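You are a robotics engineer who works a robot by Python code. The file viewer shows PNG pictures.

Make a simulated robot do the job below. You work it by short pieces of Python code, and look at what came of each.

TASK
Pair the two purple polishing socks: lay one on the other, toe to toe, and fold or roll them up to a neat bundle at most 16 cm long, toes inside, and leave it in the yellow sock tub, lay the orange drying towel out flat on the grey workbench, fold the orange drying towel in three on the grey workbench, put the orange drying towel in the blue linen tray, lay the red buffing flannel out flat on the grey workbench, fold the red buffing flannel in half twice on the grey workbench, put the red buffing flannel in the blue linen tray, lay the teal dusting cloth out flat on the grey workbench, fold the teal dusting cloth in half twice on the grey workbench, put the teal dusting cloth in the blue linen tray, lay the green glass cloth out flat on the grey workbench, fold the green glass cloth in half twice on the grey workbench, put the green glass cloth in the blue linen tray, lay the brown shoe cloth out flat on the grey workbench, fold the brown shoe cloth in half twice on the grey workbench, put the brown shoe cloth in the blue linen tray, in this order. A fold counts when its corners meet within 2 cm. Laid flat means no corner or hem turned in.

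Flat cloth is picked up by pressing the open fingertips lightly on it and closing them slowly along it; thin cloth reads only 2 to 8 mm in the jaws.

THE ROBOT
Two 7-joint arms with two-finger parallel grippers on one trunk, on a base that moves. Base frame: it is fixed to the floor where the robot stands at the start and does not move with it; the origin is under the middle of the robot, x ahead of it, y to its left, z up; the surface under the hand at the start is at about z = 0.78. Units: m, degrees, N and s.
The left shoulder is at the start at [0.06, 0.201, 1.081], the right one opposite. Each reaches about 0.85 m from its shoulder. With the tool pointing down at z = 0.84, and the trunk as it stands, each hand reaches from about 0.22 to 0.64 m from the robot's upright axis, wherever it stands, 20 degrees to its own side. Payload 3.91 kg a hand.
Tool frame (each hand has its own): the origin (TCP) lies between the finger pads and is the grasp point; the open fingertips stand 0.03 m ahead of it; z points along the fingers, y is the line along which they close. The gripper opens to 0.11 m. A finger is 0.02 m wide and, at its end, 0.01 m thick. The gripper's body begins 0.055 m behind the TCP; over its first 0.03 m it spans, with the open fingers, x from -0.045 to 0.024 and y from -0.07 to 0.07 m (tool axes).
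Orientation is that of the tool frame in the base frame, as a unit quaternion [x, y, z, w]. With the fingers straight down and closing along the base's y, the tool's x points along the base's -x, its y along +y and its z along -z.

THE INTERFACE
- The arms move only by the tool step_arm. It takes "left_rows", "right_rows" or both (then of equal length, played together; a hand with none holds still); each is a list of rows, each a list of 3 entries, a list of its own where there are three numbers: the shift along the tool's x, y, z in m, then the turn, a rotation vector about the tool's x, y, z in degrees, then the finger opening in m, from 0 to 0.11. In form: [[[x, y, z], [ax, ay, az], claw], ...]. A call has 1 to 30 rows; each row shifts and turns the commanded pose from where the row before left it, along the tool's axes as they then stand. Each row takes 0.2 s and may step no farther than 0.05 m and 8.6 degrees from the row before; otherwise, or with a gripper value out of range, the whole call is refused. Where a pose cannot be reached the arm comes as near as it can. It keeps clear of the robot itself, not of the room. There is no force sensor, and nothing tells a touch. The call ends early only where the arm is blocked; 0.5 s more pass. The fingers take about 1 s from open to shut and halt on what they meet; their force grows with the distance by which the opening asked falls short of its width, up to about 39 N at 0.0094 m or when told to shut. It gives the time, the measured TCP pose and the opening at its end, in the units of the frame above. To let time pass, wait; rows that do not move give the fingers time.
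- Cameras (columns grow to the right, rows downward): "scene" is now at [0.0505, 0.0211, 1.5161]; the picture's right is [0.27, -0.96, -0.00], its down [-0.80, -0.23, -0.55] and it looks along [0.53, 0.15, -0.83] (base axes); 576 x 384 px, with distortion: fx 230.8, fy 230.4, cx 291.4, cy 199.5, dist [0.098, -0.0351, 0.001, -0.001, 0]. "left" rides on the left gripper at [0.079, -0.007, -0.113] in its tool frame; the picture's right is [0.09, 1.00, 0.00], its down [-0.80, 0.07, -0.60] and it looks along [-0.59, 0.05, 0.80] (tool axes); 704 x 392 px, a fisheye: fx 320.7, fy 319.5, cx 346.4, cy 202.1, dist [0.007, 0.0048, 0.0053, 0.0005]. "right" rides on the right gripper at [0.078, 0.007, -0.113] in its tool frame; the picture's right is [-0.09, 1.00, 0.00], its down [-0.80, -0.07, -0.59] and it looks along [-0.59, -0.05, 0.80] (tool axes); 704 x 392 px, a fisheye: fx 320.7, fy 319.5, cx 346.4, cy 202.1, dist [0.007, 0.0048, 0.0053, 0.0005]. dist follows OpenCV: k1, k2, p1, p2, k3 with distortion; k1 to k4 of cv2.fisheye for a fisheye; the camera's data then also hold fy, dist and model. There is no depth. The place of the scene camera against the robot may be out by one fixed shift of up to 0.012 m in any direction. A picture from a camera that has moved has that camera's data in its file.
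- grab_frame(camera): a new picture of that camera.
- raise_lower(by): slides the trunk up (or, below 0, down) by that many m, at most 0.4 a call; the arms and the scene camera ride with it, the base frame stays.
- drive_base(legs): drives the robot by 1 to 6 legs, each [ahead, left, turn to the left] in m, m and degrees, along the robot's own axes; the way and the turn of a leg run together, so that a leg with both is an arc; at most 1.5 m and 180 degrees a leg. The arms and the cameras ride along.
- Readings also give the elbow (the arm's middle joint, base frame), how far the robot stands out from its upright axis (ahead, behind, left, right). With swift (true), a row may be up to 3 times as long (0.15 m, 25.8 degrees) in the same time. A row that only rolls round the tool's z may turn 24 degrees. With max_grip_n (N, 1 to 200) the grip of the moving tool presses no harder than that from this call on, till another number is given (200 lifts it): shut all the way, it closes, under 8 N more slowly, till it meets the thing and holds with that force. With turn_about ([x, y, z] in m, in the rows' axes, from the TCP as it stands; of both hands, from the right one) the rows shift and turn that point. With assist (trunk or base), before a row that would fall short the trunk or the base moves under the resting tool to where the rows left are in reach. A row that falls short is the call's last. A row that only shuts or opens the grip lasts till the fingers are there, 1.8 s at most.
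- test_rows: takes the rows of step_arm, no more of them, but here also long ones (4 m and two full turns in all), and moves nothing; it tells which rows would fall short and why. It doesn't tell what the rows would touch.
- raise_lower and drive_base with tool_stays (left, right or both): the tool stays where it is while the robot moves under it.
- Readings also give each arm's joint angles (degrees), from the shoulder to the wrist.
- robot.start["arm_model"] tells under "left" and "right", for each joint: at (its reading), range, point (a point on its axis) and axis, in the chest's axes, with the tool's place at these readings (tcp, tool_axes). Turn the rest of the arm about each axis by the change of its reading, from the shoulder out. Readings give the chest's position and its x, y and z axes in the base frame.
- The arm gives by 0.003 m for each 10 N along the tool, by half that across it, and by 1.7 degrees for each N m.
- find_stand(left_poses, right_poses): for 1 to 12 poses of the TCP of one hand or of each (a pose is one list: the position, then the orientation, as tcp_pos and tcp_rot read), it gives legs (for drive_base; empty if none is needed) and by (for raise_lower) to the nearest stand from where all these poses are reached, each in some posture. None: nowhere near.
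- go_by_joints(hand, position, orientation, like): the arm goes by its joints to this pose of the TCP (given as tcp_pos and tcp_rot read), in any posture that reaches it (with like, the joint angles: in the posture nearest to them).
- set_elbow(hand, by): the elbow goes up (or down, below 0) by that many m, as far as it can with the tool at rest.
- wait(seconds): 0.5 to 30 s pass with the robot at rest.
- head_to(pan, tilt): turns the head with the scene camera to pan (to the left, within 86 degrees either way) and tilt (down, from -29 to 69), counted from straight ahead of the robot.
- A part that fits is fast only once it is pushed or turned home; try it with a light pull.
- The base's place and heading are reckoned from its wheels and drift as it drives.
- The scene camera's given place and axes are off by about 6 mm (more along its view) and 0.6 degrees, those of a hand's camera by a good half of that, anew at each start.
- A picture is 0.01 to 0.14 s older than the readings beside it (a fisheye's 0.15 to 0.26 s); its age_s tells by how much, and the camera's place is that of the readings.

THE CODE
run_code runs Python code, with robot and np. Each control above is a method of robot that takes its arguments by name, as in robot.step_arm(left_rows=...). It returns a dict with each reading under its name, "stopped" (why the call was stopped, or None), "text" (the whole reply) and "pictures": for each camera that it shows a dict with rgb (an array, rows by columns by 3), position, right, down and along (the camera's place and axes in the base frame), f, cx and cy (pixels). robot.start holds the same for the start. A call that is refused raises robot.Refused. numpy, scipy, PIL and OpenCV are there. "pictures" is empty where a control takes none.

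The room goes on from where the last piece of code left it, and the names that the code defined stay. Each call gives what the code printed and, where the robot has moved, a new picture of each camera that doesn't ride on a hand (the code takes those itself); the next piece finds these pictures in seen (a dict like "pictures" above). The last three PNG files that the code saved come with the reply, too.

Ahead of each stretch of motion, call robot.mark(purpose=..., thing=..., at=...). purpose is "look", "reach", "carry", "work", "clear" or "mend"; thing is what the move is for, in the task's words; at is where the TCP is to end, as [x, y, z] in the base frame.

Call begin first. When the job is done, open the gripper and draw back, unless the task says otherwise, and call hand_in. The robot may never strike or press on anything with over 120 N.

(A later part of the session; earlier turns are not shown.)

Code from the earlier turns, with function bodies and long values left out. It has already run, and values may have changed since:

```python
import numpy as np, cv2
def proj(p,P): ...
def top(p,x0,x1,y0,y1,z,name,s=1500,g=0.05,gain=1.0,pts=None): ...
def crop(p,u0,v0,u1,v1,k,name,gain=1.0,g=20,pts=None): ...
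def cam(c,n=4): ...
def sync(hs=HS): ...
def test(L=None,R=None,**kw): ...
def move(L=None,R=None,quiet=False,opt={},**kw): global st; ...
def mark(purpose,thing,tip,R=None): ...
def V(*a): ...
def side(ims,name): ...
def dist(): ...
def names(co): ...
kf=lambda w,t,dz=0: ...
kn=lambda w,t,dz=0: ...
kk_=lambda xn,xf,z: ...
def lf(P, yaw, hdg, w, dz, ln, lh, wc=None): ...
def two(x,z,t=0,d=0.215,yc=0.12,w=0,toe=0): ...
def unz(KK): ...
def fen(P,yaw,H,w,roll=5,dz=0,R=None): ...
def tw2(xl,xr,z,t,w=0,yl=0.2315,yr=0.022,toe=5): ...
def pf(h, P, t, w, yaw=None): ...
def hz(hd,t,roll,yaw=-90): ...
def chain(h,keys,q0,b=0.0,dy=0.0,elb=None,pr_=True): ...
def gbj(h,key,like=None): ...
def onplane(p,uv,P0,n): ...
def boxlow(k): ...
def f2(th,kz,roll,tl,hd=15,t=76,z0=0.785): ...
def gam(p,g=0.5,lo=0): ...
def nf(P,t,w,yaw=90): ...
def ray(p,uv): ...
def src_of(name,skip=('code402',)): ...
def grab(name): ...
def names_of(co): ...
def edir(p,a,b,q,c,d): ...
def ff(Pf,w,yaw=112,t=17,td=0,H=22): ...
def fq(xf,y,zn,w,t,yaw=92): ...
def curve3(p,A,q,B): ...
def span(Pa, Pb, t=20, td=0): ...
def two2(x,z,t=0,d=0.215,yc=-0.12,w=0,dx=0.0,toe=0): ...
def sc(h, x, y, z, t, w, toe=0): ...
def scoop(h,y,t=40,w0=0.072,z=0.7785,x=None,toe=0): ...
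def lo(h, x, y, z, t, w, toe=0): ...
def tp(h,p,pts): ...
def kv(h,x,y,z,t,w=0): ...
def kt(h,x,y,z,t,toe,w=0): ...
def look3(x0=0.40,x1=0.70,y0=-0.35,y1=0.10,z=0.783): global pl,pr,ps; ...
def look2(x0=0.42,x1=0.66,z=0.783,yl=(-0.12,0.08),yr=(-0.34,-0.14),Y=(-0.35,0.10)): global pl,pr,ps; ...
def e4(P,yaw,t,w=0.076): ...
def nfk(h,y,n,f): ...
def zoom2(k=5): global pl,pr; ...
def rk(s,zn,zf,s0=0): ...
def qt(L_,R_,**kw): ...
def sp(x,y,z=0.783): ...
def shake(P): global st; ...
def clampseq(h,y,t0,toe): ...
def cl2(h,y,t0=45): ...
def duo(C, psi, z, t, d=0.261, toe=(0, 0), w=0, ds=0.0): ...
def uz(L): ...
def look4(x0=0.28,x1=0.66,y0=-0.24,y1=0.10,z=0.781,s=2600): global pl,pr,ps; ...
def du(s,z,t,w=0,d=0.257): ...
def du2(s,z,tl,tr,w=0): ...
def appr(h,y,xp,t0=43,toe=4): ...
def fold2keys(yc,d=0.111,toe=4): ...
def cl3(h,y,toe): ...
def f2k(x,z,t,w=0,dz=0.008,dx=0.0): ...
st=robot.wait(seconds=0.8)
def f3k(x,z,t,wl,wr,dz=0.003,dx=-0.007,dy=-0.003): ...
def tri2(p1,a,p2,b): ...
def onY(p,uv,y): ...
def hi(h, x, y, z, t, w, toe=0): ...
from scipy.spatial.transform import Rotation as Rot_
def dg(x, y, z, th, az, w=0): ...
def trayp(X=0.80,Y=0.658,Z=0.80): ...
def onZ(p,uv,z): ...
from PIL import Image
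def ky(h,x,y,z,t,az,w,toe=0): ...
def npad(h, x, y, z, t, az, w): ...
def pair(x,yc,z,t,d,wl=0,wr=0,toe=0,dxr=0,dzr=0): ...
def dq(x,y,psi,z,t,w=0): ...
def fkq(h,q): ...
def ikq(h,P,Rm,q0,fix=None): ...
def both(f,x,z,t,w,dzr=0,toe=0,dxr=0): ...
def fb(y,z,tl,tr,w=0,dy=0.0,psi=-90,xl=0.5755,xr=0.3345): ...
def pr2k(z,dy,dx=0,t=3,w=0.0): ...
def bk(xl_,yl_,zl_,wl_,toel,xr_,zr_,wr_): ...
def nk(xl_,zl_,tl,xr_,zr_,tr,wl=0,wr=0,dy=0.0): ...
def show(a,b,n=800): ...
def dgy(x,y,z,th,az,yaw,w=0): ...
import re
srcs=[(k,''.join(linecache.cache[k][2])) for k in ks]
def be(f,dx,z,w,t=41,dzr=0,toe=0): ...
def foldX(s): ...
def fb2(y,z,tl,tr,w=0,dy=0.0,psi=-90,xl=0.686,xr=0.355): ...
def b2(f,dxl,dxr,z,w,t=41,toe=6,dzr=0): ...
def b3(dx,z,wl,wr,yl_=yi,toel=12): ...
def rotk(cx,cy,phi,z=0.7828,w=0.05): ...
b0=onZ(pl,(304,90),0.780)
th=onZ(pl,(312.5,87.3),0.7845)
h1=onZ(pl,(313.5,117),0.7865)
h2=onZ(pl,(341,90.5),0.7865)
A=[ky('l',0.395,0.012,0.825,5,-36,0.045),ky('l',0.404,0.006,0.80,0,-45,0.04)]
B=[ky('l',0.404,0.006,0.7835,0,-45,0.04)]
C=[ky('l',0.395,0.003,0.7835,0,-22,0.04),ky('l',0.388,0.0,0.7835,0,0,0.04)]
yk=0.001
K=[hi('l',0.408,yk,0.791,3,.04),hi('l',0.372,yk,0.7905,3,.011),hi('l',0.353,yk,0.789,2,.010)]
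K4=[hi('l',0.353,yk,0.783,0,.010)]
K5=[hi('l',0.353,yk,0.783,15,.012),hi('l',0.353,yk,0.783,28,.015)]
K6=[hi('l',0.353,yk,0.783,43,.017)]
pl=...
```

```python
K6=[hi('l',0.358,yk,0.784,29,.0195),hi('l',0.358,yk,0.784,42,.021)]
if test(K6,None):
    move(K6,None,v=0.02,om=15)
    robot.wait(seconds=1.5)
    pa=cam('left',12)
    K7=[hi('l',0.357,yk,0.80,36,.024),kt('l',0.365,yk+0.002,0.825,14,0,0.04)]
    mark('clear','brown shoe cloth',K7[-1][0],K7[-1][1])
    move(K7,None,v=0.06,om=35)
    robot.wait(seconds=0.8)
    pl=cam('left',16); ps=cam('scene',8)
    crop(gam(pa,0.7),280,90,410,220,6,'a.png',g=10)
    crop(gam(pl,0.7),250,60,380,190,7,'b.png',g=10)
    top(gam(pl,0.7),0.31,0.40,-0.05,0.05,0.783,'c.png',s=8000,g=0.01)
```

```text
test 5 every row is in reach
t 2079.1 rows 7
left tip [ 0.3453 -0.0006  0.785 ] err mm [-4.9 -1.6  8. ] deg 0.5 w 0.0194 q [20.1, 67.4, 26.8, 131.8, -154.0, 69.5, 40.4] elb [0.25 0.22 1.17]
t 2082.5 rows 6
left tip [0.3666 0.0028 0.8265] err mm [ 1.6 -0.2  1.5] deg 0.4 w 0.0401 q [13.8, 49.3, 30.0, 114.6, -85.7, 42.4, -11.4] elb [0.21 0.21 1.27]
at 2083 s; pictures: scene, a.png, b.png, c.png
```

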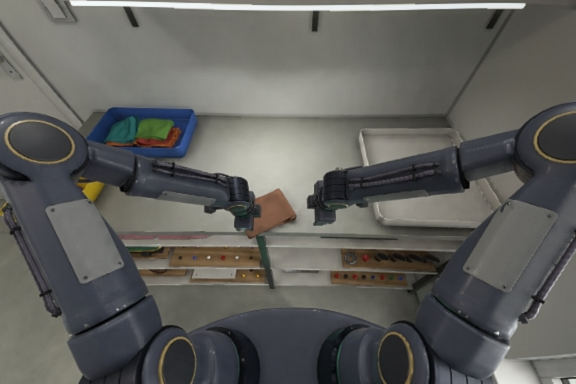

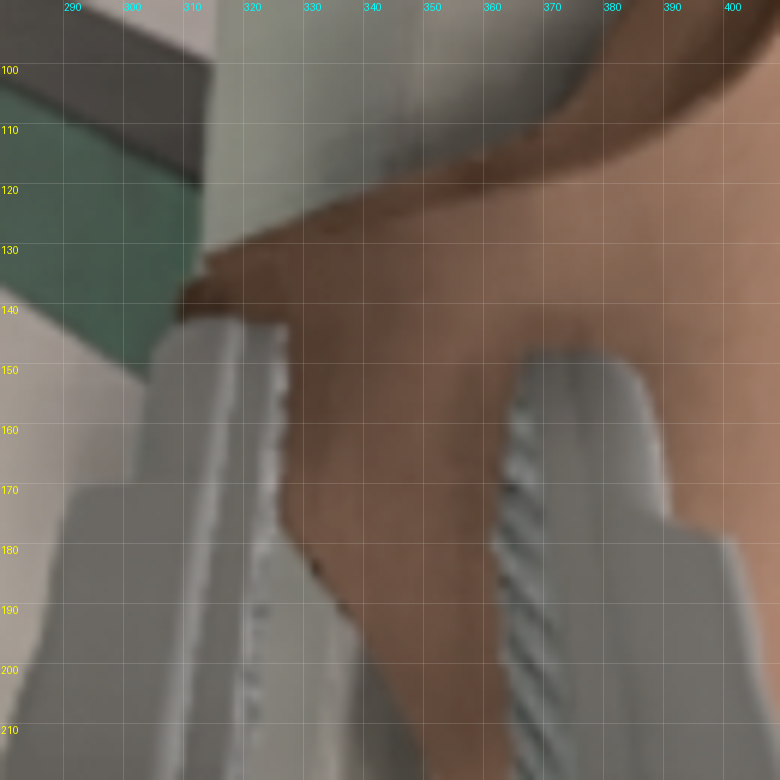

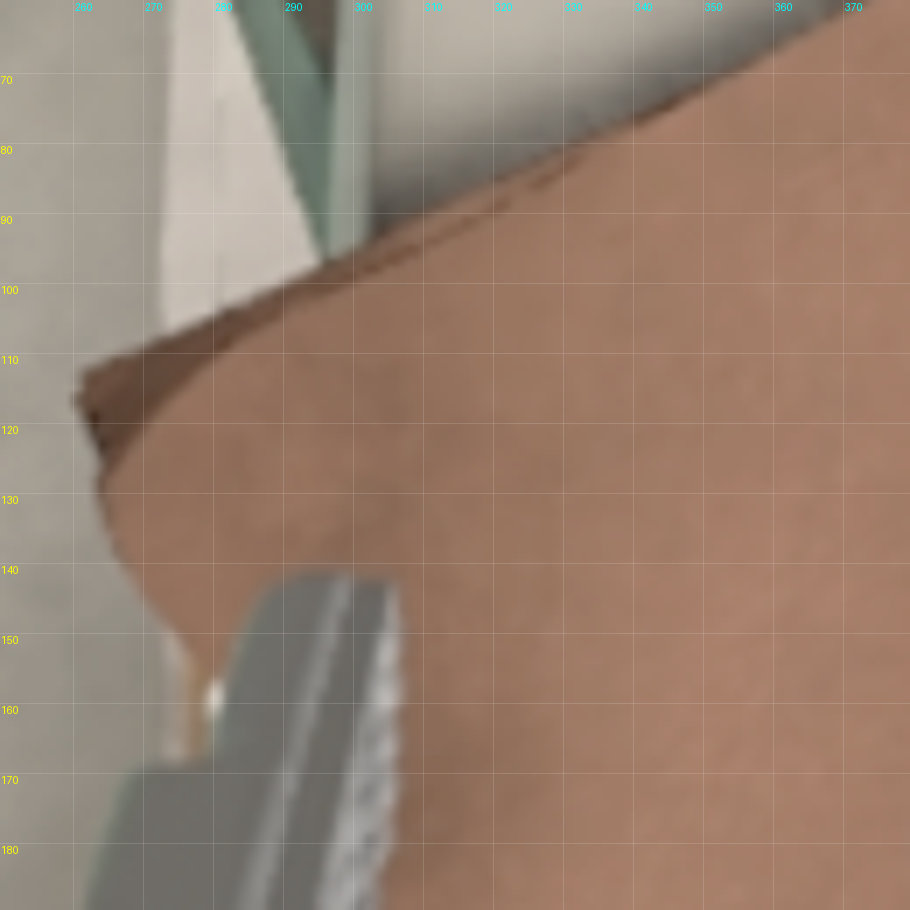

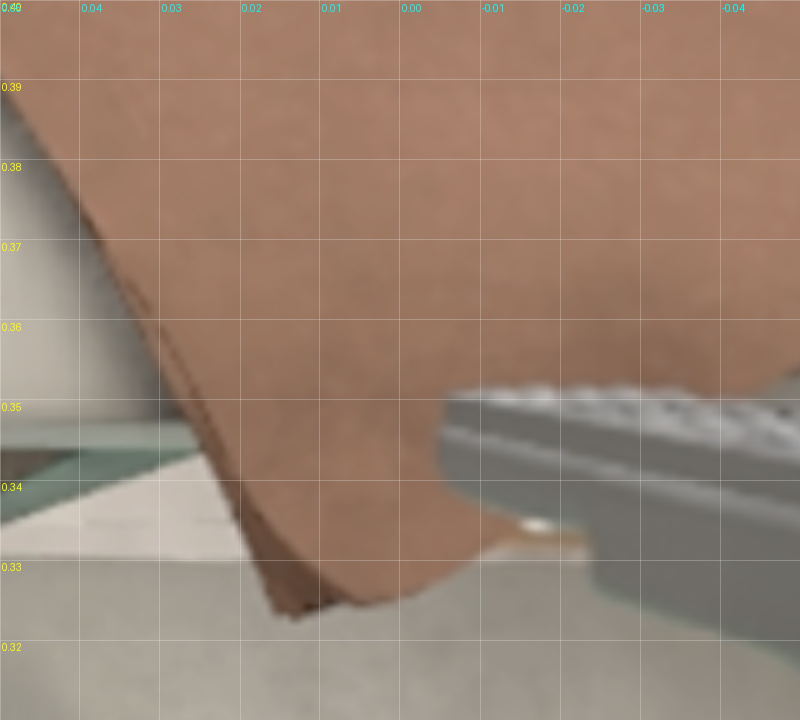

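```python
ps=cam('scene',30); pr=cam('right',12)
crop(gam(ps,0.8),238,222,268,246,32,'a.png',g=2)
print(pl['position'])
b0=onZ(pl,(260,117),0.779); print('bottom',b0,np.round(proj(ps,b0),1))
th=onZ(pl,(261,112.5),0.783); print('third',th,np.round(proj(ps,th),1))
for z in (0.786,0.79,0.794,0.798,0.802):
    p=onZ(pl,(263,129),z); print(z,np.round(p,4),np.round(proj(ps,p),1),round(float(np.linalg.norm(p-b0)),4))
Image.fromarray(gam(pr,0.6)['rgb'].astype(np.uint8)).resize((1408,784)).save('c.png')
```

```text
[0.3216 0.085  0.964 ]
bottom [0.322 0.011 0.779] [248.8 238.7]
third [0.323 0.016 0.783] [247.2 237.9]
0.786 [0.324 0.006 0.786] [250.1 237.2] 0.0088
0.79 [0.324 0.008 0.79 ] [249.3 236.7] 0.0116
0.794 [0.324 0.01  0.794] [248.5 236.1] 0.0152
0.798 [0.324 0.012 0.798] [247.7 235.6] 0.0191
0.802 [0.324 0.013 0.802] [247.3 235. ] 0.0232
at 2083 s; pictures: a.png, c.png
```

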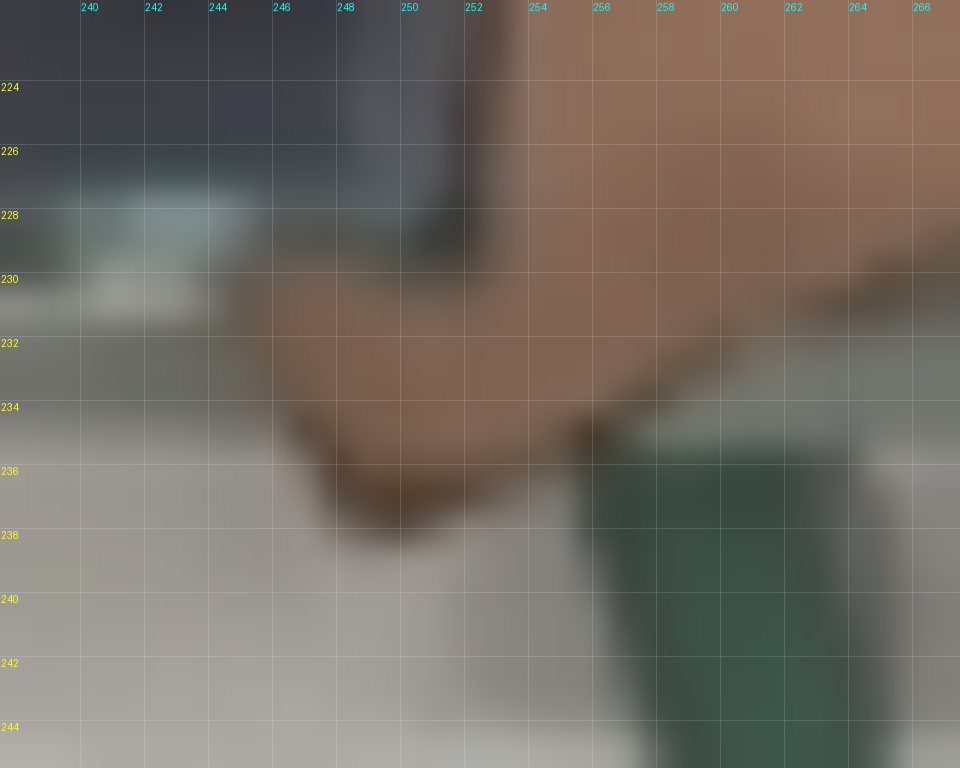

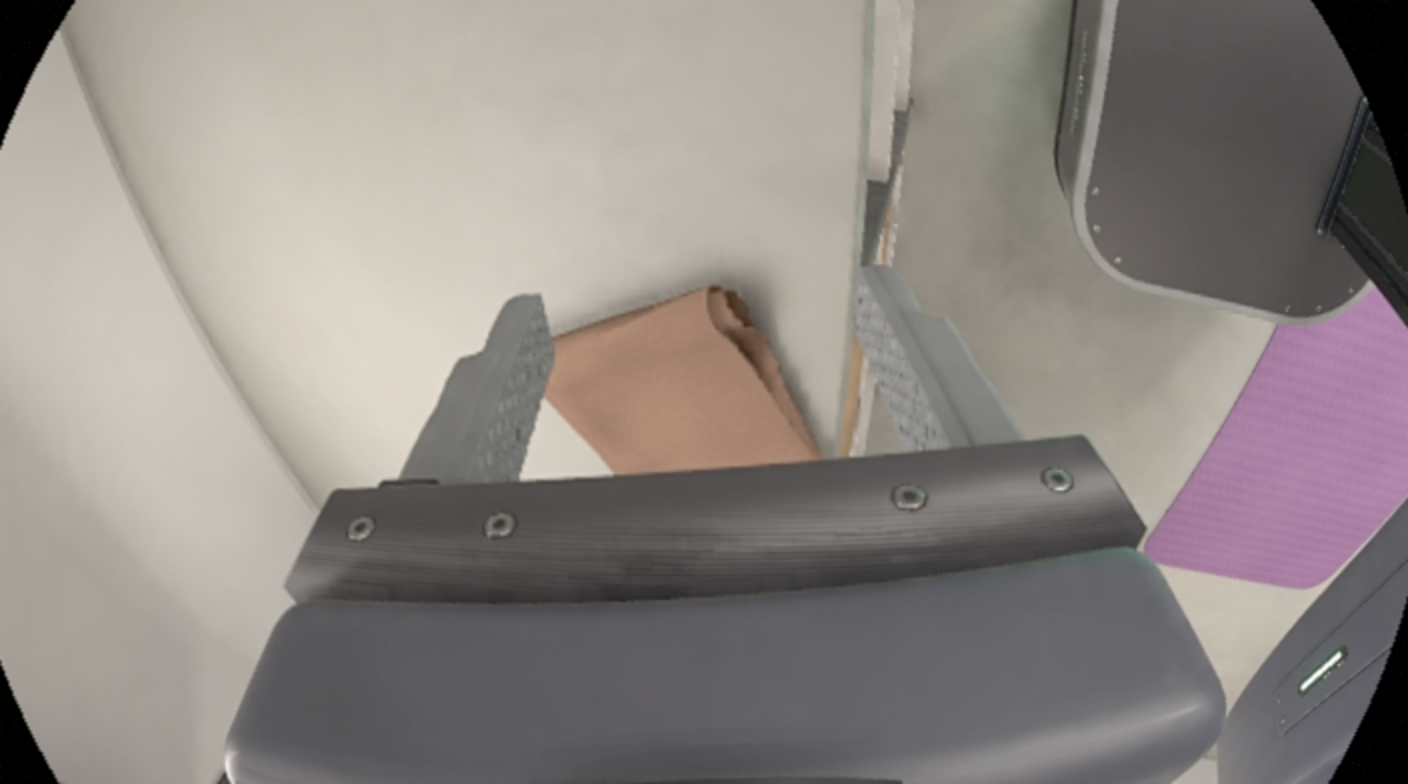

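```python
top(gam(ps,0.8),0.30,0.60,-0.19,0.11,0.783,'c.png',s=2400,g=0.02)
cn=V(0.322,0.012,0); hm=onZ(ps,(294,219),0.783); print(hm)
ang=np.degrees(np.arctan2(hm[1]-cn[1],hm[0]-cn[0])); print('hem direction',ang)
phi=-90-ang-0.5
c0=V(0.40,-0.012,0); az0=10
Rz=Rot_.from_rotvec([0,0,np.radians(phi)])
cn1=V(0.356,0.04,0); c1=cn1+Rz.apply(c0-cn); print(phi,c1)
A=[ky('l',0.39,-0.008,0.82,4,az0*0.7,0.05),ky('l',c0[0],c0[1],0.80,0,az0,0.05)]
B=[ky('l',c0[0],c0[1],0.7835,0,az0,0.05)]
cm=(c0+c1)/2+V(0.006,0,0)
C=[ky('l',cm[0],cm[1],0.7835,0,az0+phi/2,0.05),ky('l',c1[0],c1[1],0.7835,0,az0+phi,0.05)]
D=[ky('l',c1[0],c1[1],0.805,0,az0+phi,0.05),ky('l',0.378,0.015,0.845,14,-4,0.07,4)]
if -50<phi<-20 and test(A+B+C+D,None):
    mark('mend','brown shoe cloth',C[-1][0],C[-1][1])
    move(A,None,v=0.10,om=45,quiet=True); move(B,None,v=0.03,quiet=True); move(C,None,v=0.05,om=25)
    mark('clear','brown shoe cloth',D[-1][0],D[-1][1])
    move(D,None,v=0.09,om=45)
    robot.wait(seconds=1.0)
    pl=cam('left',16); ps=cam('scene',16); pr=cam('right',8)
    crop(gam(pl,0.7),270,50,390,150,9,'a.png',g=10)
    side([top(gam(pl,0.8),0.30,0.56,-0.19,0.08,0.783,None,s=3000,g=0.02),top(gam(pr,0.7),0.30,0.56,-0.19,0.08,0.783,None,s=3000,g=0.02)],'b.png')
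```

```text
[ 0.397 -0.143  0.783]
hem direction -64.17900802581072
-26.320991974189283 [ 0.4153 -0.0161  0.    ]
test 13 every row is in reach
t 2087.3 rows 7
left tip [ 0.4151 -0.0183  0.7846] err mm [-0.2 -2.2  1.1] deg 0.4 w 0.0503 q [14.3, 65.2, 35.2, 89.2, -67.4, 57.5, -52.6] elb [0.26 0.2  1.18]
t 2088.9 rows 6
left tip [0.3784 0.0145 0.8462] err mm [ 0.4 -0.5  1.2] deg 0.3 w 0.0702 q [21.5, 46.4, 35.7, 113.0, -78.0, 40.8, -27.6] elb [0.19 0.24 1.27]
at 2090 s; pictures: scene, c.png, a.png, b.png
```

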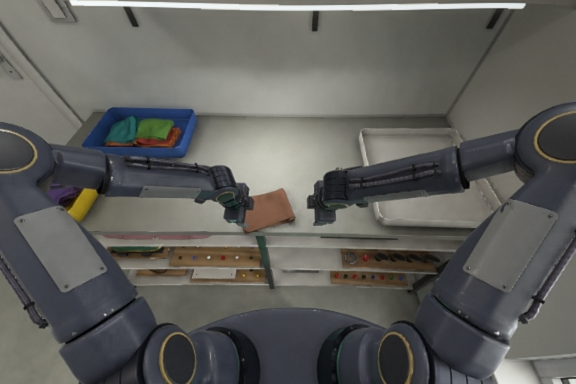

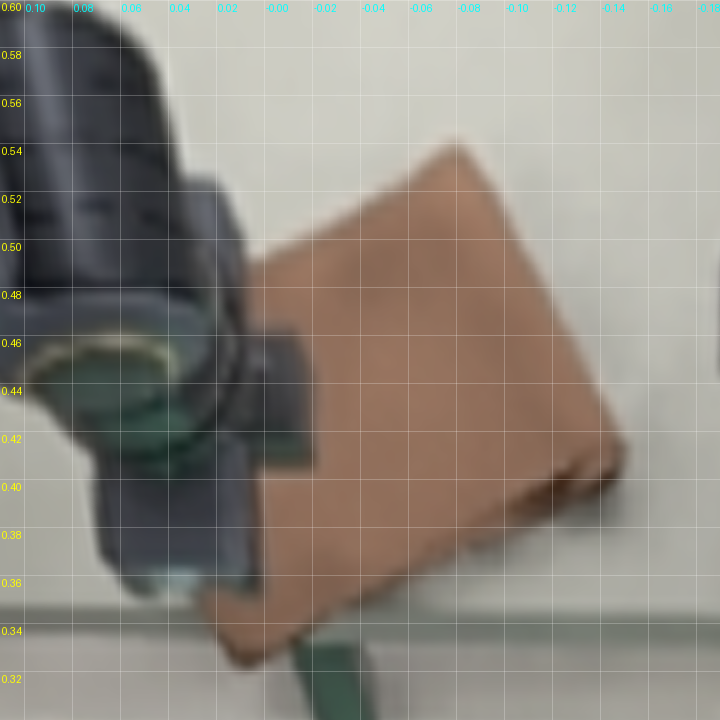

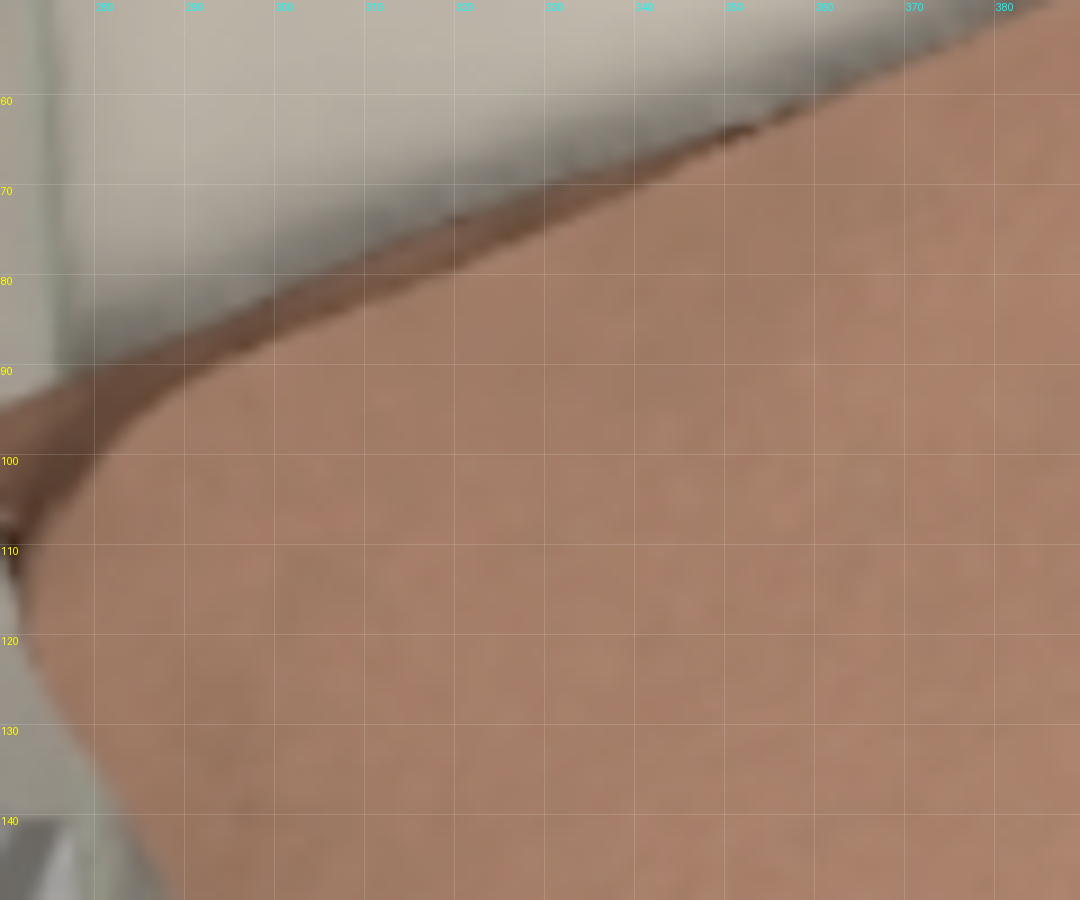

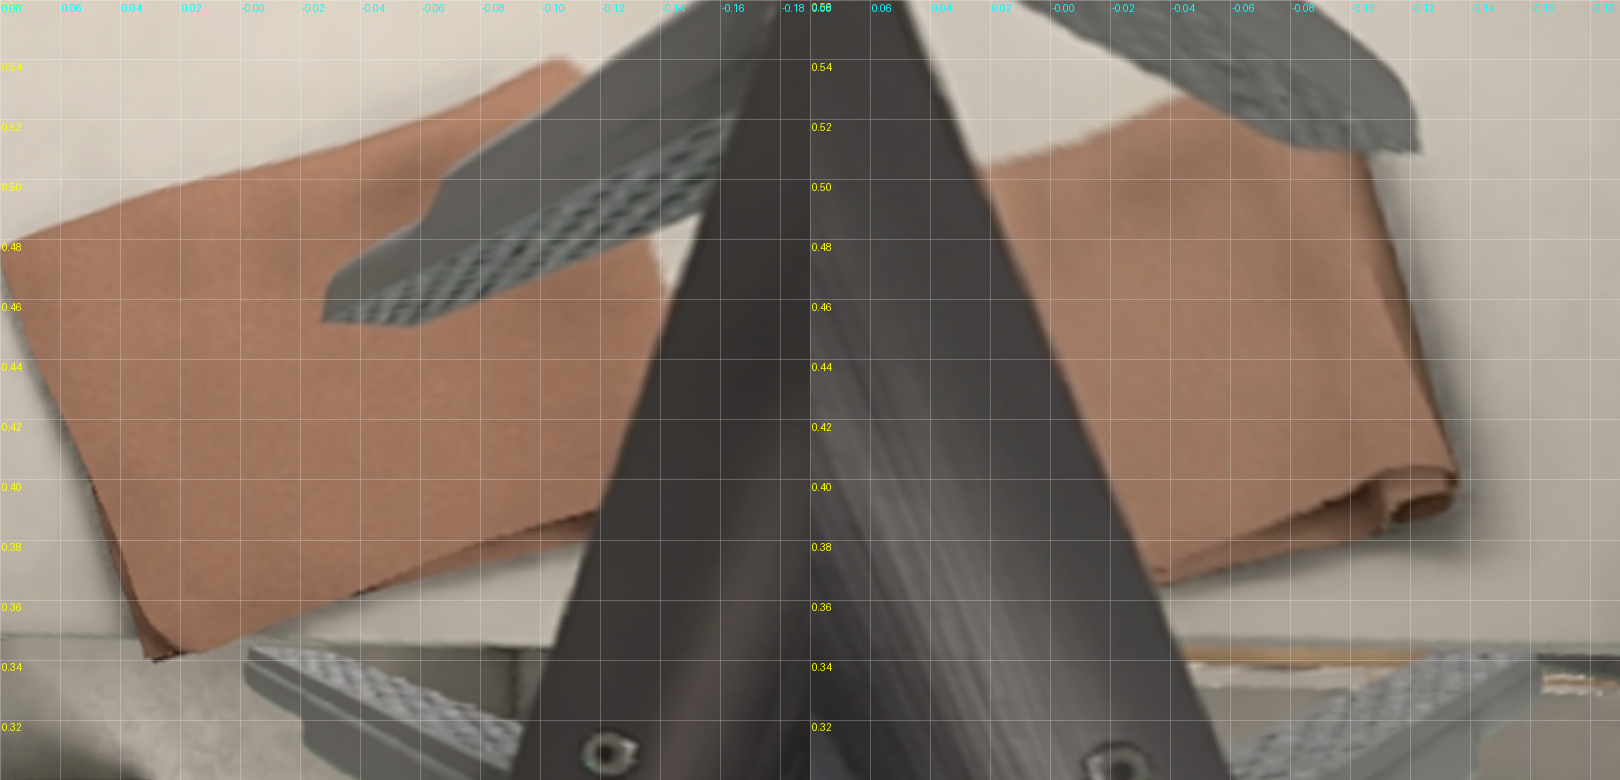

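```python
KR=[kt('r',0.385,-0.155,0.875,22,6,0.06),kt('r',0.39,-0.105,0.86,22,6,0.04)]
KL=[ky('l',0.372,0.028,0.848,18,-2,0.075,5),ky('l',0.365,0.04,0.85,22,0,0.08,6)]
if test(KL,KR):
    mark('reach','brown shoe cloth',KR[-1][0],KR[-1][1])
    move(KL,KR,v=0.12)
    robot.wait(seconds=0.5)
    pl=cam('left',20); pr=cam('right',24); ps=cam('scene',16)
    P=V(0.341,0.027,0.787)
    ul,vl=np.ravel(proj(pl,P)); ur,vr=np.ravel(proj(pr,P)); print(ul,vl,ur,vr,pl['position'],pr['position'])
    crop(gam(pl,0.7),int(ul)-25,int(vl)-25,int(ul)+35,int(vl)+30,16,'a.png',g=5)
    crop(gam(pr,0.6),int(ur)-30,int(vr)-25,int(ur)+20,int(vr)+20,20,'b.png',g=5)
```

```text
test 4 every row is in reach
t 2091.9 rows 6
left tip [0.3649 0.0406 0.851 ] err mm [-0.1  0.6  1. ] deg 0.3 w 0.0833 q [25.1, 40.5, 32.2, 122.3, -96.2, 30.9, -9.7] elb [0.16 0.25 1.29]
right tip [ 0.3901 -0.1035  0.8599] err mm [ 0.1  1.5 -0.1] deg 0.6 w 0.0398 q [-1.1, 57.8, 36.7, 106.9, -92.5, 49.7, 6.6] elb [ 0.26 -0.38  1.25]
273.28112691941135 129.51918795933426 441.49903813031824 237.98233878145018 [0.3089 0.1366 0.9742] [ 0.3342 -0.1928  0.9836]
at 2092 s; pictures: scene, a.png, b.png
```

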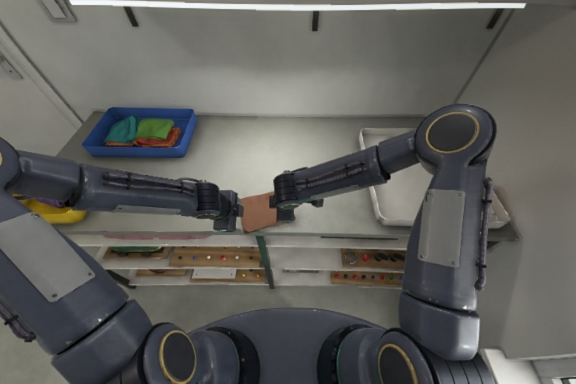

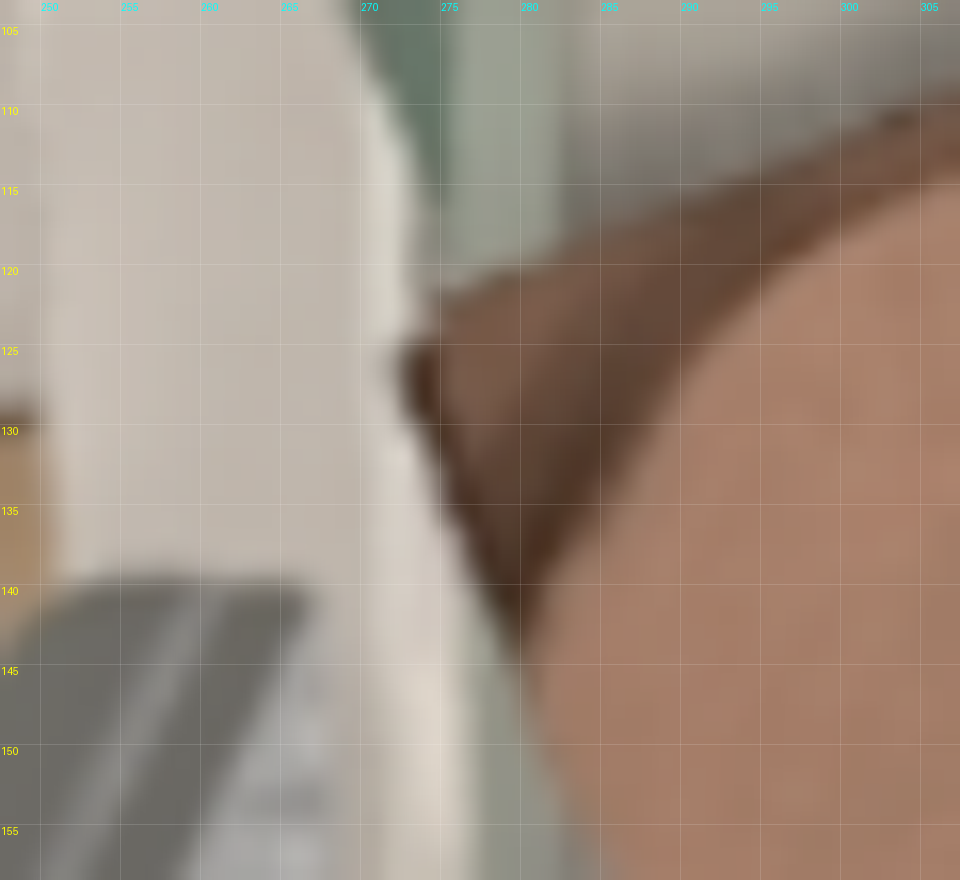

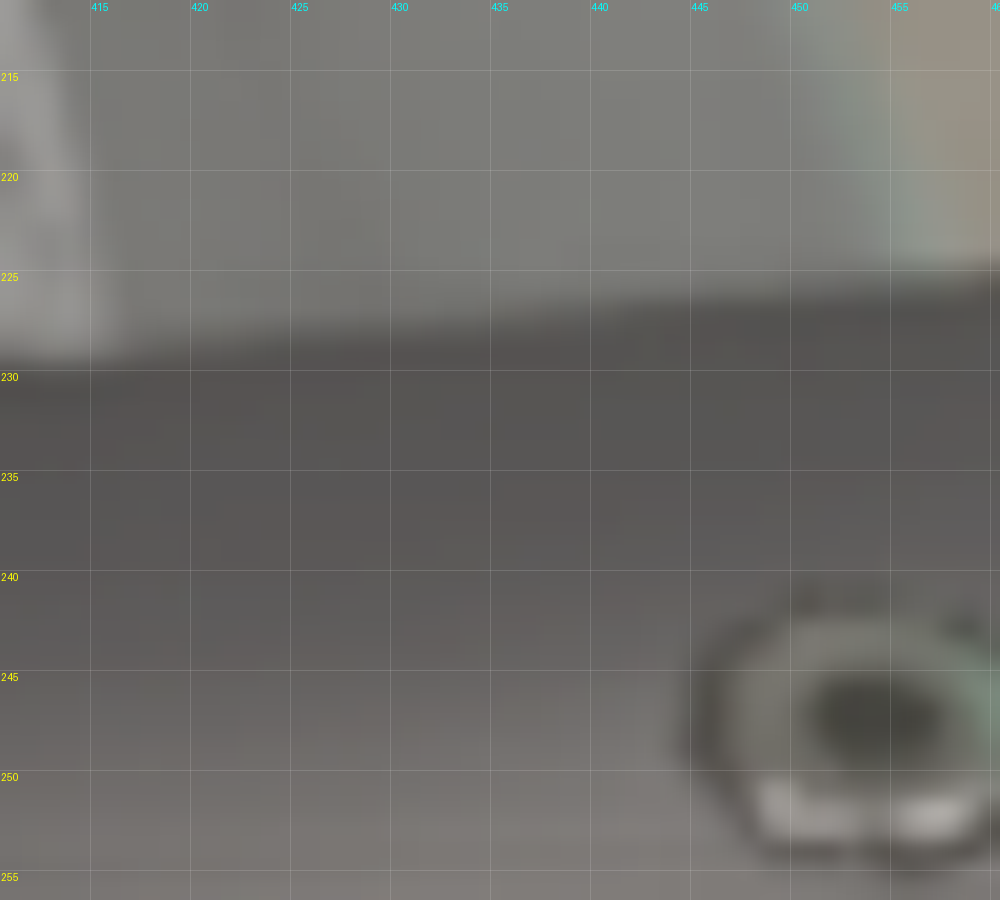

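```python
KR=[kt('r',0.362,-0.092,0.875,24,8,0.09)]
if test(None,KR):
    mark('look','brown shoe cloth',KR[-1][0],KR[-1][1])
    move(None,KR,v=0.06)
    robot.wait(seconds=0.5)
    pr=cam('right',30)
    ur,vr=np.ravel(proj(pr,P)); print(ur,vr,pr['position'])
    crop(gam(pr,0.6),int(ur)-30,int(vr)-25,int(ur)+20,int(vr)+20,20,'b.png',g=5)
```

```text
test 3 every row is in reach
t 2094.1 rows 5
right tip [ 0.3625 -0.0914  0.874 ] err mm [ 0.5  0.6 -1. ] deg 0.4 w 0.0899 q [-2.9, 55.0, 37.8, 112.6, -95.5, 49.3, 13.8] elb [ 0.25 -0.38  1.27]
417.51442192812806 206.54351984050362 [ 0.3034 -0.1856  0.9952]
at 2095 s; pictures: scene, b.png
```

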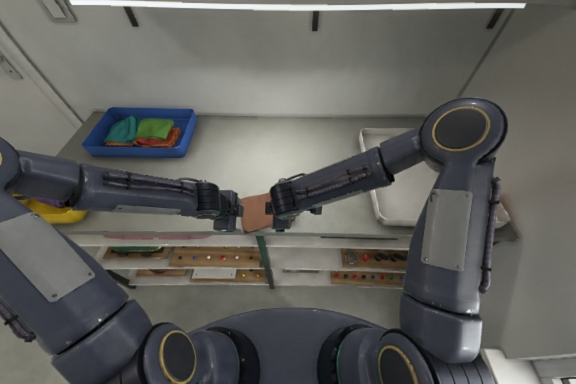

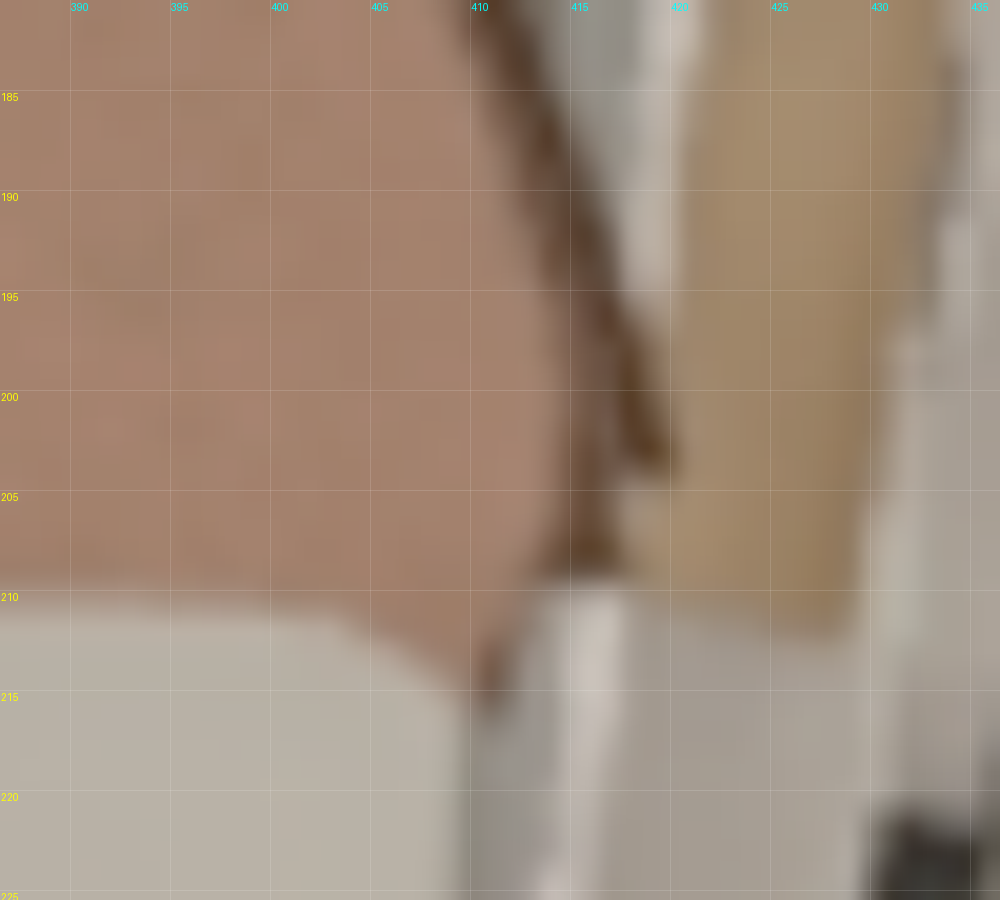

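```python
b0,e=tri2(pl,(272.3,125.5),pr,(420.5,204.5)); print('bottom',b0,e)
th,e=tri2(pl,(274.3,122.5),pr,(417.5,209.5)); print('third',th,e,np.linalg.norm(th-b0))
for uv in ((282,139),(284,136.5),(286,134),(289,130)):
    p,e=tri2(pl,uv,pr,(411,216.3)); print(uv,np.round(p-b0,4),e,round(float(np.linalg.norm(p-b0)),4))
```

```text
bottom [0.3401 0.0279 0.7828] 0.002
third [0.3415 0.0319 0.7861] 0.0011 0.005371219600798296
(282, 139) [ 0.0037 -0.0008  0.018 ] 0.0004 0.0184
(284, 136.5) [0.0046 0.0004 0.017 ] 0.0018 0.0176
(286, 134) [0.0055 0.0016 0.0161] 0.0031 0.0171
(289, 130) [0.0068 0.0035 0.0146] 0.0051 0.0165
at 2095 s; pictures: none, as the robot has not moved
```

```python
azd=-27; ud=V(np.cos(np.radians(azd)),np.sin(np.radians(azd)),0); H0=V(0.353,0.0245,0)
def hk(d,z,t,w=0.0):
    p=H0+ud*d; return ky('l',p[0],p[1],z,t,azd,w)
mark('mend','brown shoe cloth',hk(0,0.79,10)[0],hk(0,0.79,10)[1])
r=robot.set_elbow(hand='left',by=-0.15); st.update(r); print(r['stopped'],r['left_elbow'],r['left_joint angles']); sync()
AP=[hk(-0.004,0.83,14,0.03),hk(-0.006,0.808,10,0.021)]
AR=[kt('r',0.365,-0.15,0.885,22,7,0.09),kt('r',0.37,-0.20,0.89,22,6,0.09)]
G=[hk(-0.006,0.7895,10,0.021),hk(-0.001,0.790,10,0.0)]
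for tm in (85,80,72,65):
    PT=[hk(0.008,0.818,28),hk(0.045,0.855,52),hk(0.095,0.868,tm-8),hk(0.12,0.866,tm)]
    ok,tx=qt(AP+G+PT,AR+[AR[-1]]*6); print(tm,ok,tx[:200])
    if ok: break
if ok:
    move(AP,AR,v=0.09,om=35)
    robot.wait(seconds=0.5)
    pl=cam('left',20)
    crop(gam(pl,0.7),300,95,400,190,10,'a.png',g=5)
    for nm,Pq in (('hinge',H0+V(0,0,0.7875)),('tip',V(0.3438,0.027,0.7985)),('bottom',V(0.340,0.028,0.7805))): print(nm,np.round(proj(pl,Pq),1))
```

```text
None [0.0688, 0.5767, 1.1391] [49.5, 64.2, 67.9, 122.3, -105.7, 63.3, -18.1]
85 True test 20 every row is in reach

t 2098.0 rows 8
left tip [0.3485 0.0278 0.8088] err mm [0.9 0.6 0.8] deg 0.3 w 0.021 q [42.9, 68.0, 61.3, 115.0, -96.0, 66.2, -48.2] elb [0.19 0.32 1.13]
right tip [ 0.369  -0.1989  0.8902] err mm [-1.   1.1  0.2] deg 0.3 w 0.0899 q [13.2, 42.9, 39.1, 119.4, -88.9, 42.7, -2.0] elb [ 0.19 -0.46  1.3 ]
hinge [347.2 148.1]
tip [333.9 160.4]
bottom [322.9 147. ]
at 2099 s; pictures: scene, a.png
```

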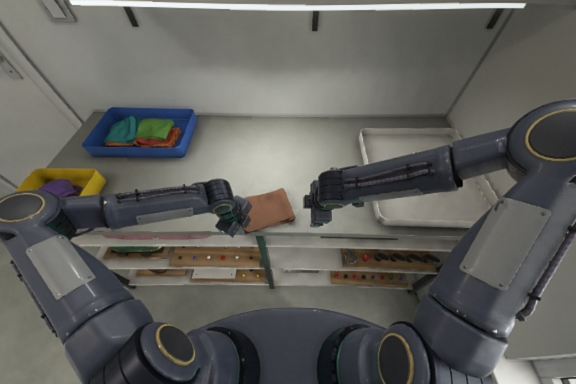

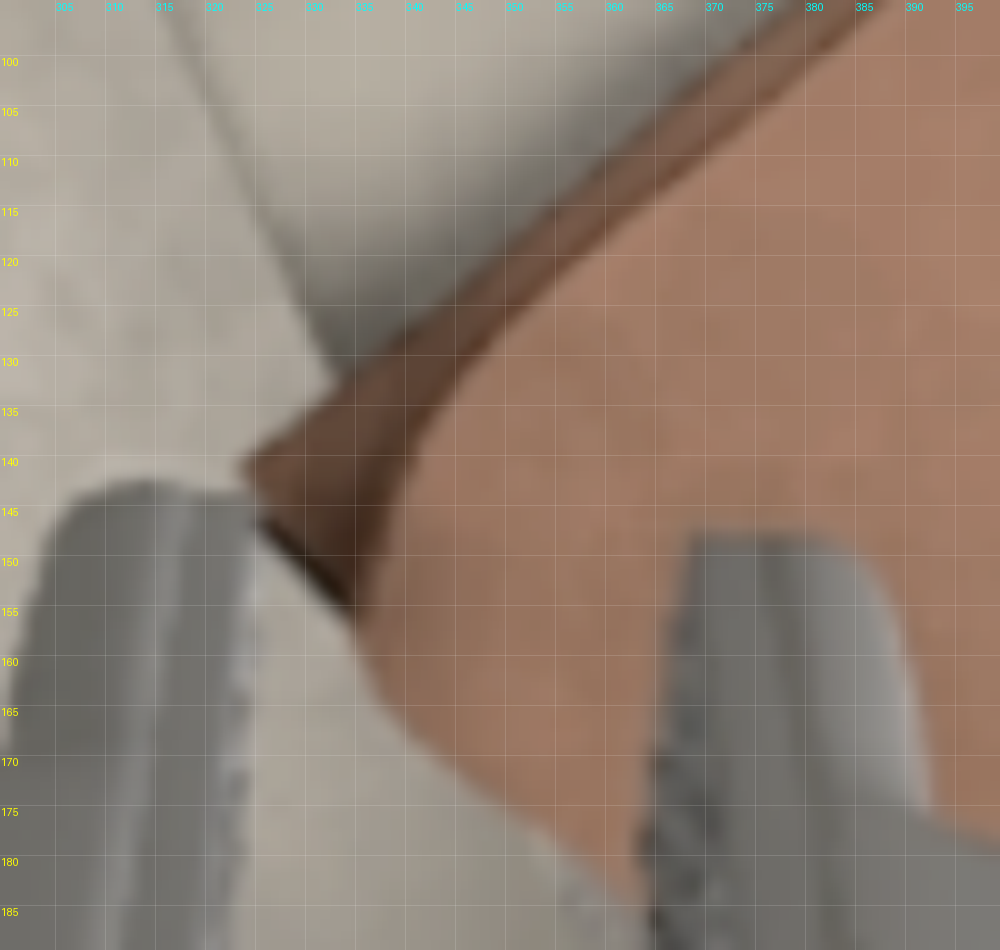

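```python
G1=[hk(-0.0065,0.7895,10,0.021)]; G2=[hk(-0.003,0.7895,10,0.008),hk(-0.0015,0.7895,10,0.0)]
move(G1,None,v=0.03,quiet=True); move(G2,None,v=0.015)
robot.wait(seconds=0.5)
pl=cam('left',16)
crop(gam(pl,0.7),300,95,400,190,10,'a.png',g=5)
```

```text
t 2101.7 rows 4
left tip [0.3513 0.0257 0.7882] err mm [-0.4  0.5 -1.3] deg 0.4 w 0.0012 q [42.5, 70.4, 59.2, 113.7, -98.5, 65.4, -47.9] elb [0.19 0.32 1.11]
at 2102 s; pictures: scene, a.png
```

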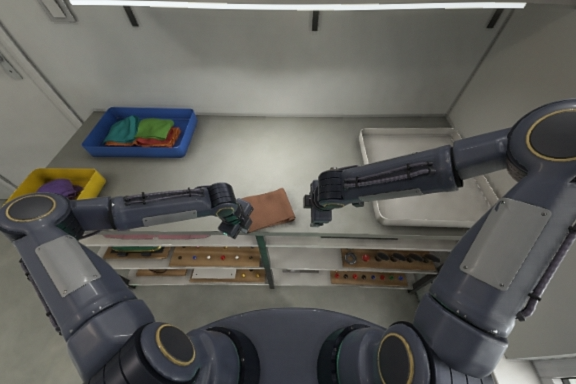

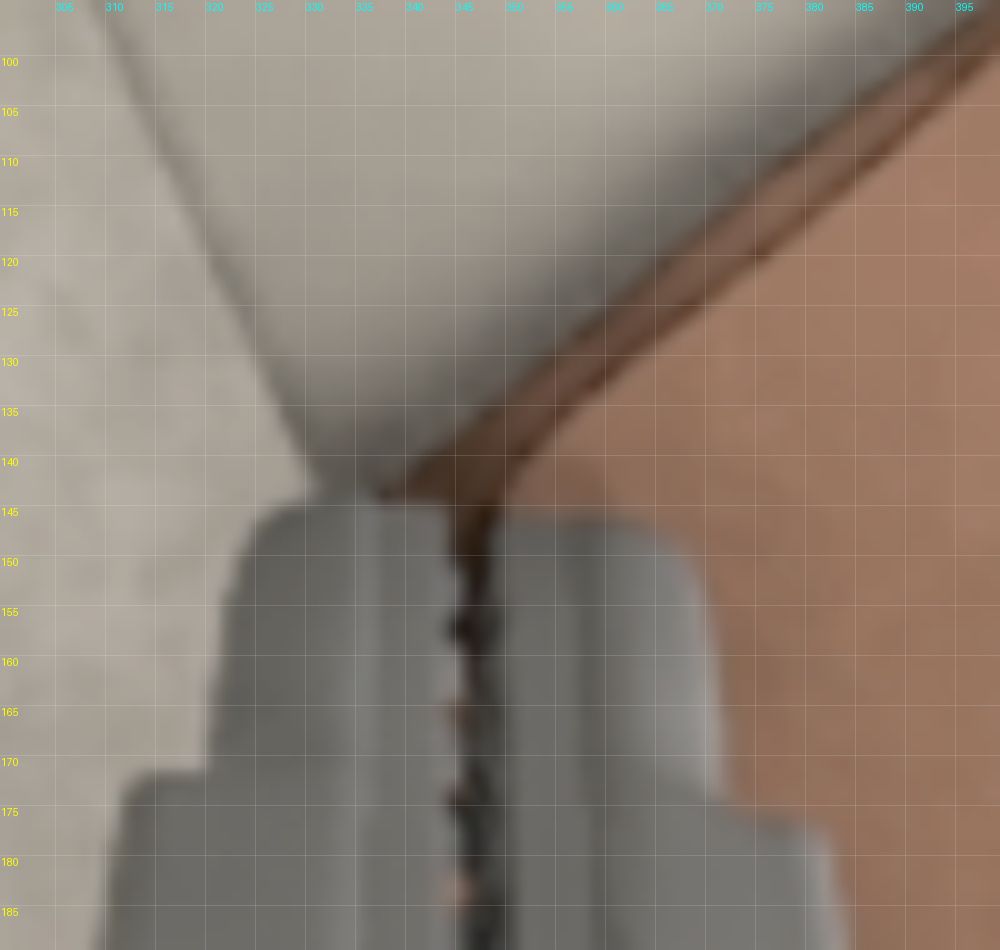

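```python
PT1=[hk(0.010,0.818,28)]
move(PT1,None,v=0.05,om=25)
robot.wait(seconds=0.5)
pl=cam('left',16)
crop(gam(pl,0.7),280,60,420,190,7,'a.png',g=10)
top(gam(pl,0.7),0.32,0.44,-0.04,0.08,0.783,'b.png',s=7000,g=0.01)
```

```text
t 2103.6 rows 5
left tip [0.361  0.0199 0.818 ] err mm [-0.9 -0.   0. ] deg 0.4 w 0.0012 q [51.5, 69.3, 62.5, 124.4, -117.6, 55.8, -37.8] elb [0.15 0.35 1.11]
at 2104 s; pictures: scene, a.png, b.png
```

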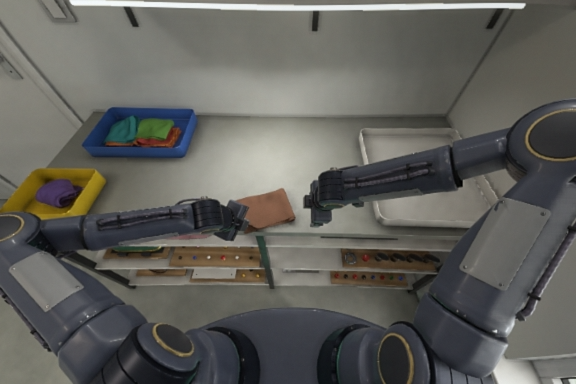

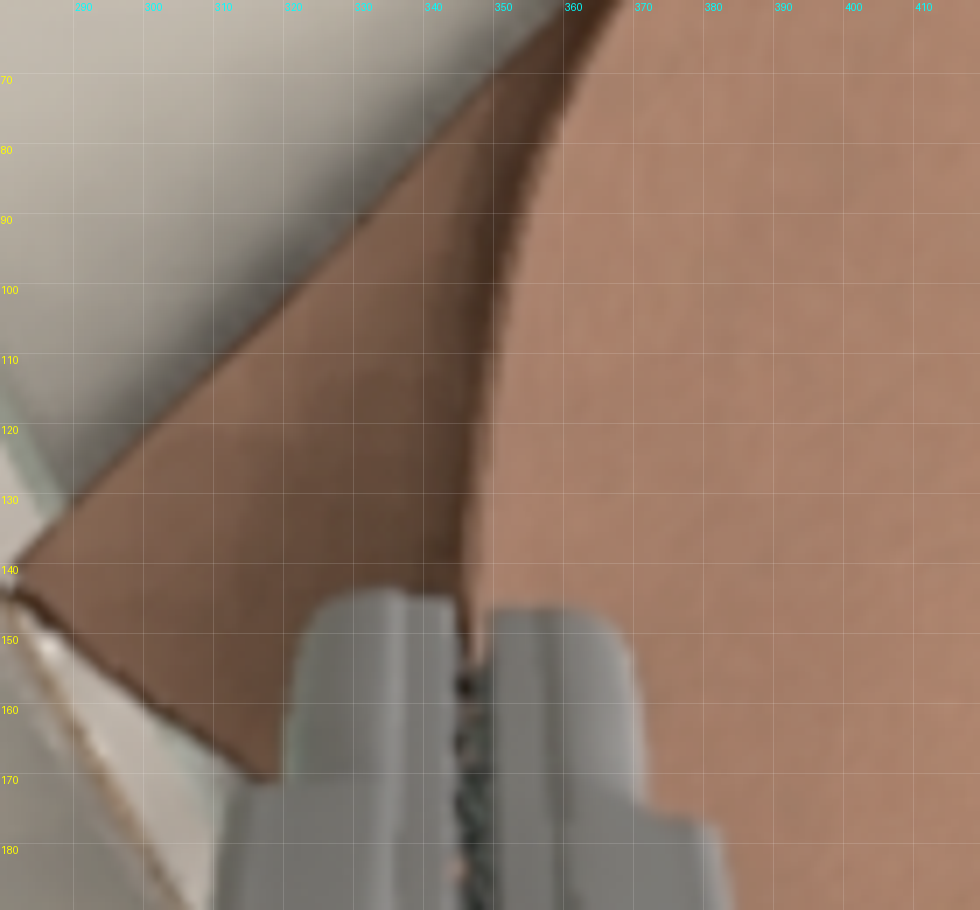

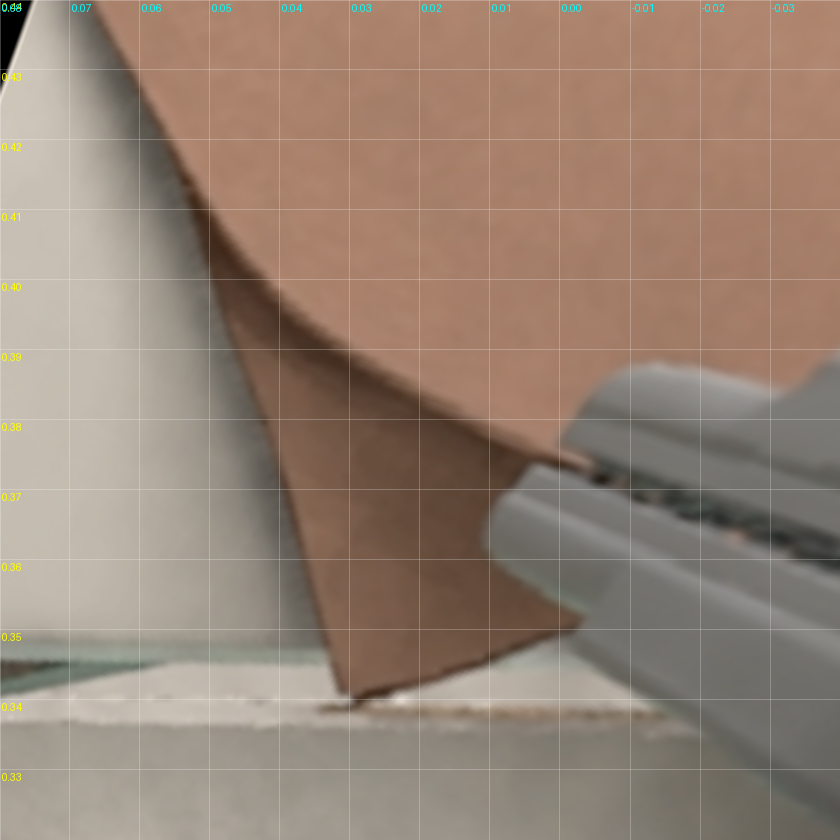

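```python
PT=[hk(0.045,0.853,52),hk(0.095,0.868,75),hk(0.12,0.868,85)]
if test(PT,None):
    mark('mend','brown shoe cloth',PT[-1][0],PT[-1][1])
    move(PT,None,v=0.07,om=28)
    robot.wait(seconds=1.5)
    pl=cam('left',12); ps=cam('scene',12); pr=cam('right',8)
    crop(gam(pl,0.7),200,40,420,230,5,'a.png',g=10)
    crop(gam(ps,0.8),215,165,310,245,10,'b.png',g=10)
```

```text
test 10 left hand would fall short: row 9, 10 (row 9: joint 2, 5 at its end (1 is at the shoulder); short by 0.014 m and 6.0 degrees; another posture of the arm reaches the last pose; with assist the robot looks for a place from which the rows are in reach)
at 2104 s; pictures: scene
```

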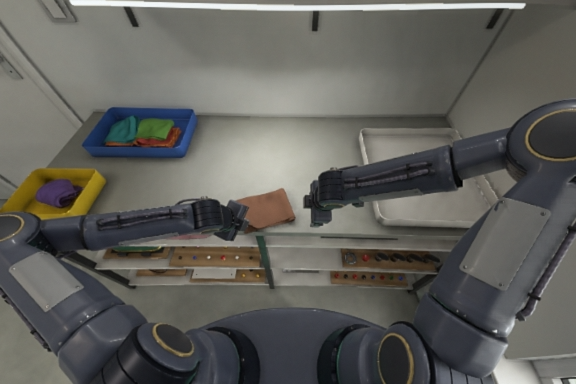

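```python
for tm,dm in ((80,0.125),(77,0.125),(74,0.13),(70,0.135),(65,0.14)):
    PT=[hk(0.045,0.853,48),hk(0.095,0.868,tm-10),hk(dm,0.866,tm)]
    ok,tx=qt(PT,None); print(tm,ok,tx[:120])
    if ok: break
if ok:
    mark('mend','brown shoe cloth',PT[-1][0],PT[-1][1])
    move(PT,None,v=0.07,om=28)
    robot.wait(seconds=1.5)
    pl=cam('left',12); ps=cam('scene',12); pr=cam('right',8)
    crop(gam(pl,0.7),200,40,420,230,5,'a.png',g=10)
    crop(gam(ps,0.8),215,165,310,245,10,'b.png',g=10)
```

```text
80 False test 9 left hand would fall short: row 8, 9 (row 8: joint 2, 5 at its end (1 is at the shoulder); short by 0.005 m and 2
77 False test 9 left hand would fall short: row 9 (row 9: joint 2, 5 at its end (1 is at the shoulder); short by 0.008 m and 3.0 
74 True test 8 every row is in reach

t 2107.6 rows 12
left tip [ 0.4703 -0.0348  0.8659] err mm [ 1.5 -0.3 -0.1] deg 0.2 w 0.0012 q [69.7, 118.2, 78.0, 117.3, -164.0, 38.9, -60.3] elb [0.06 0.28 0.83]
at 2109 s; pictures: scene, a.png, b.png
```

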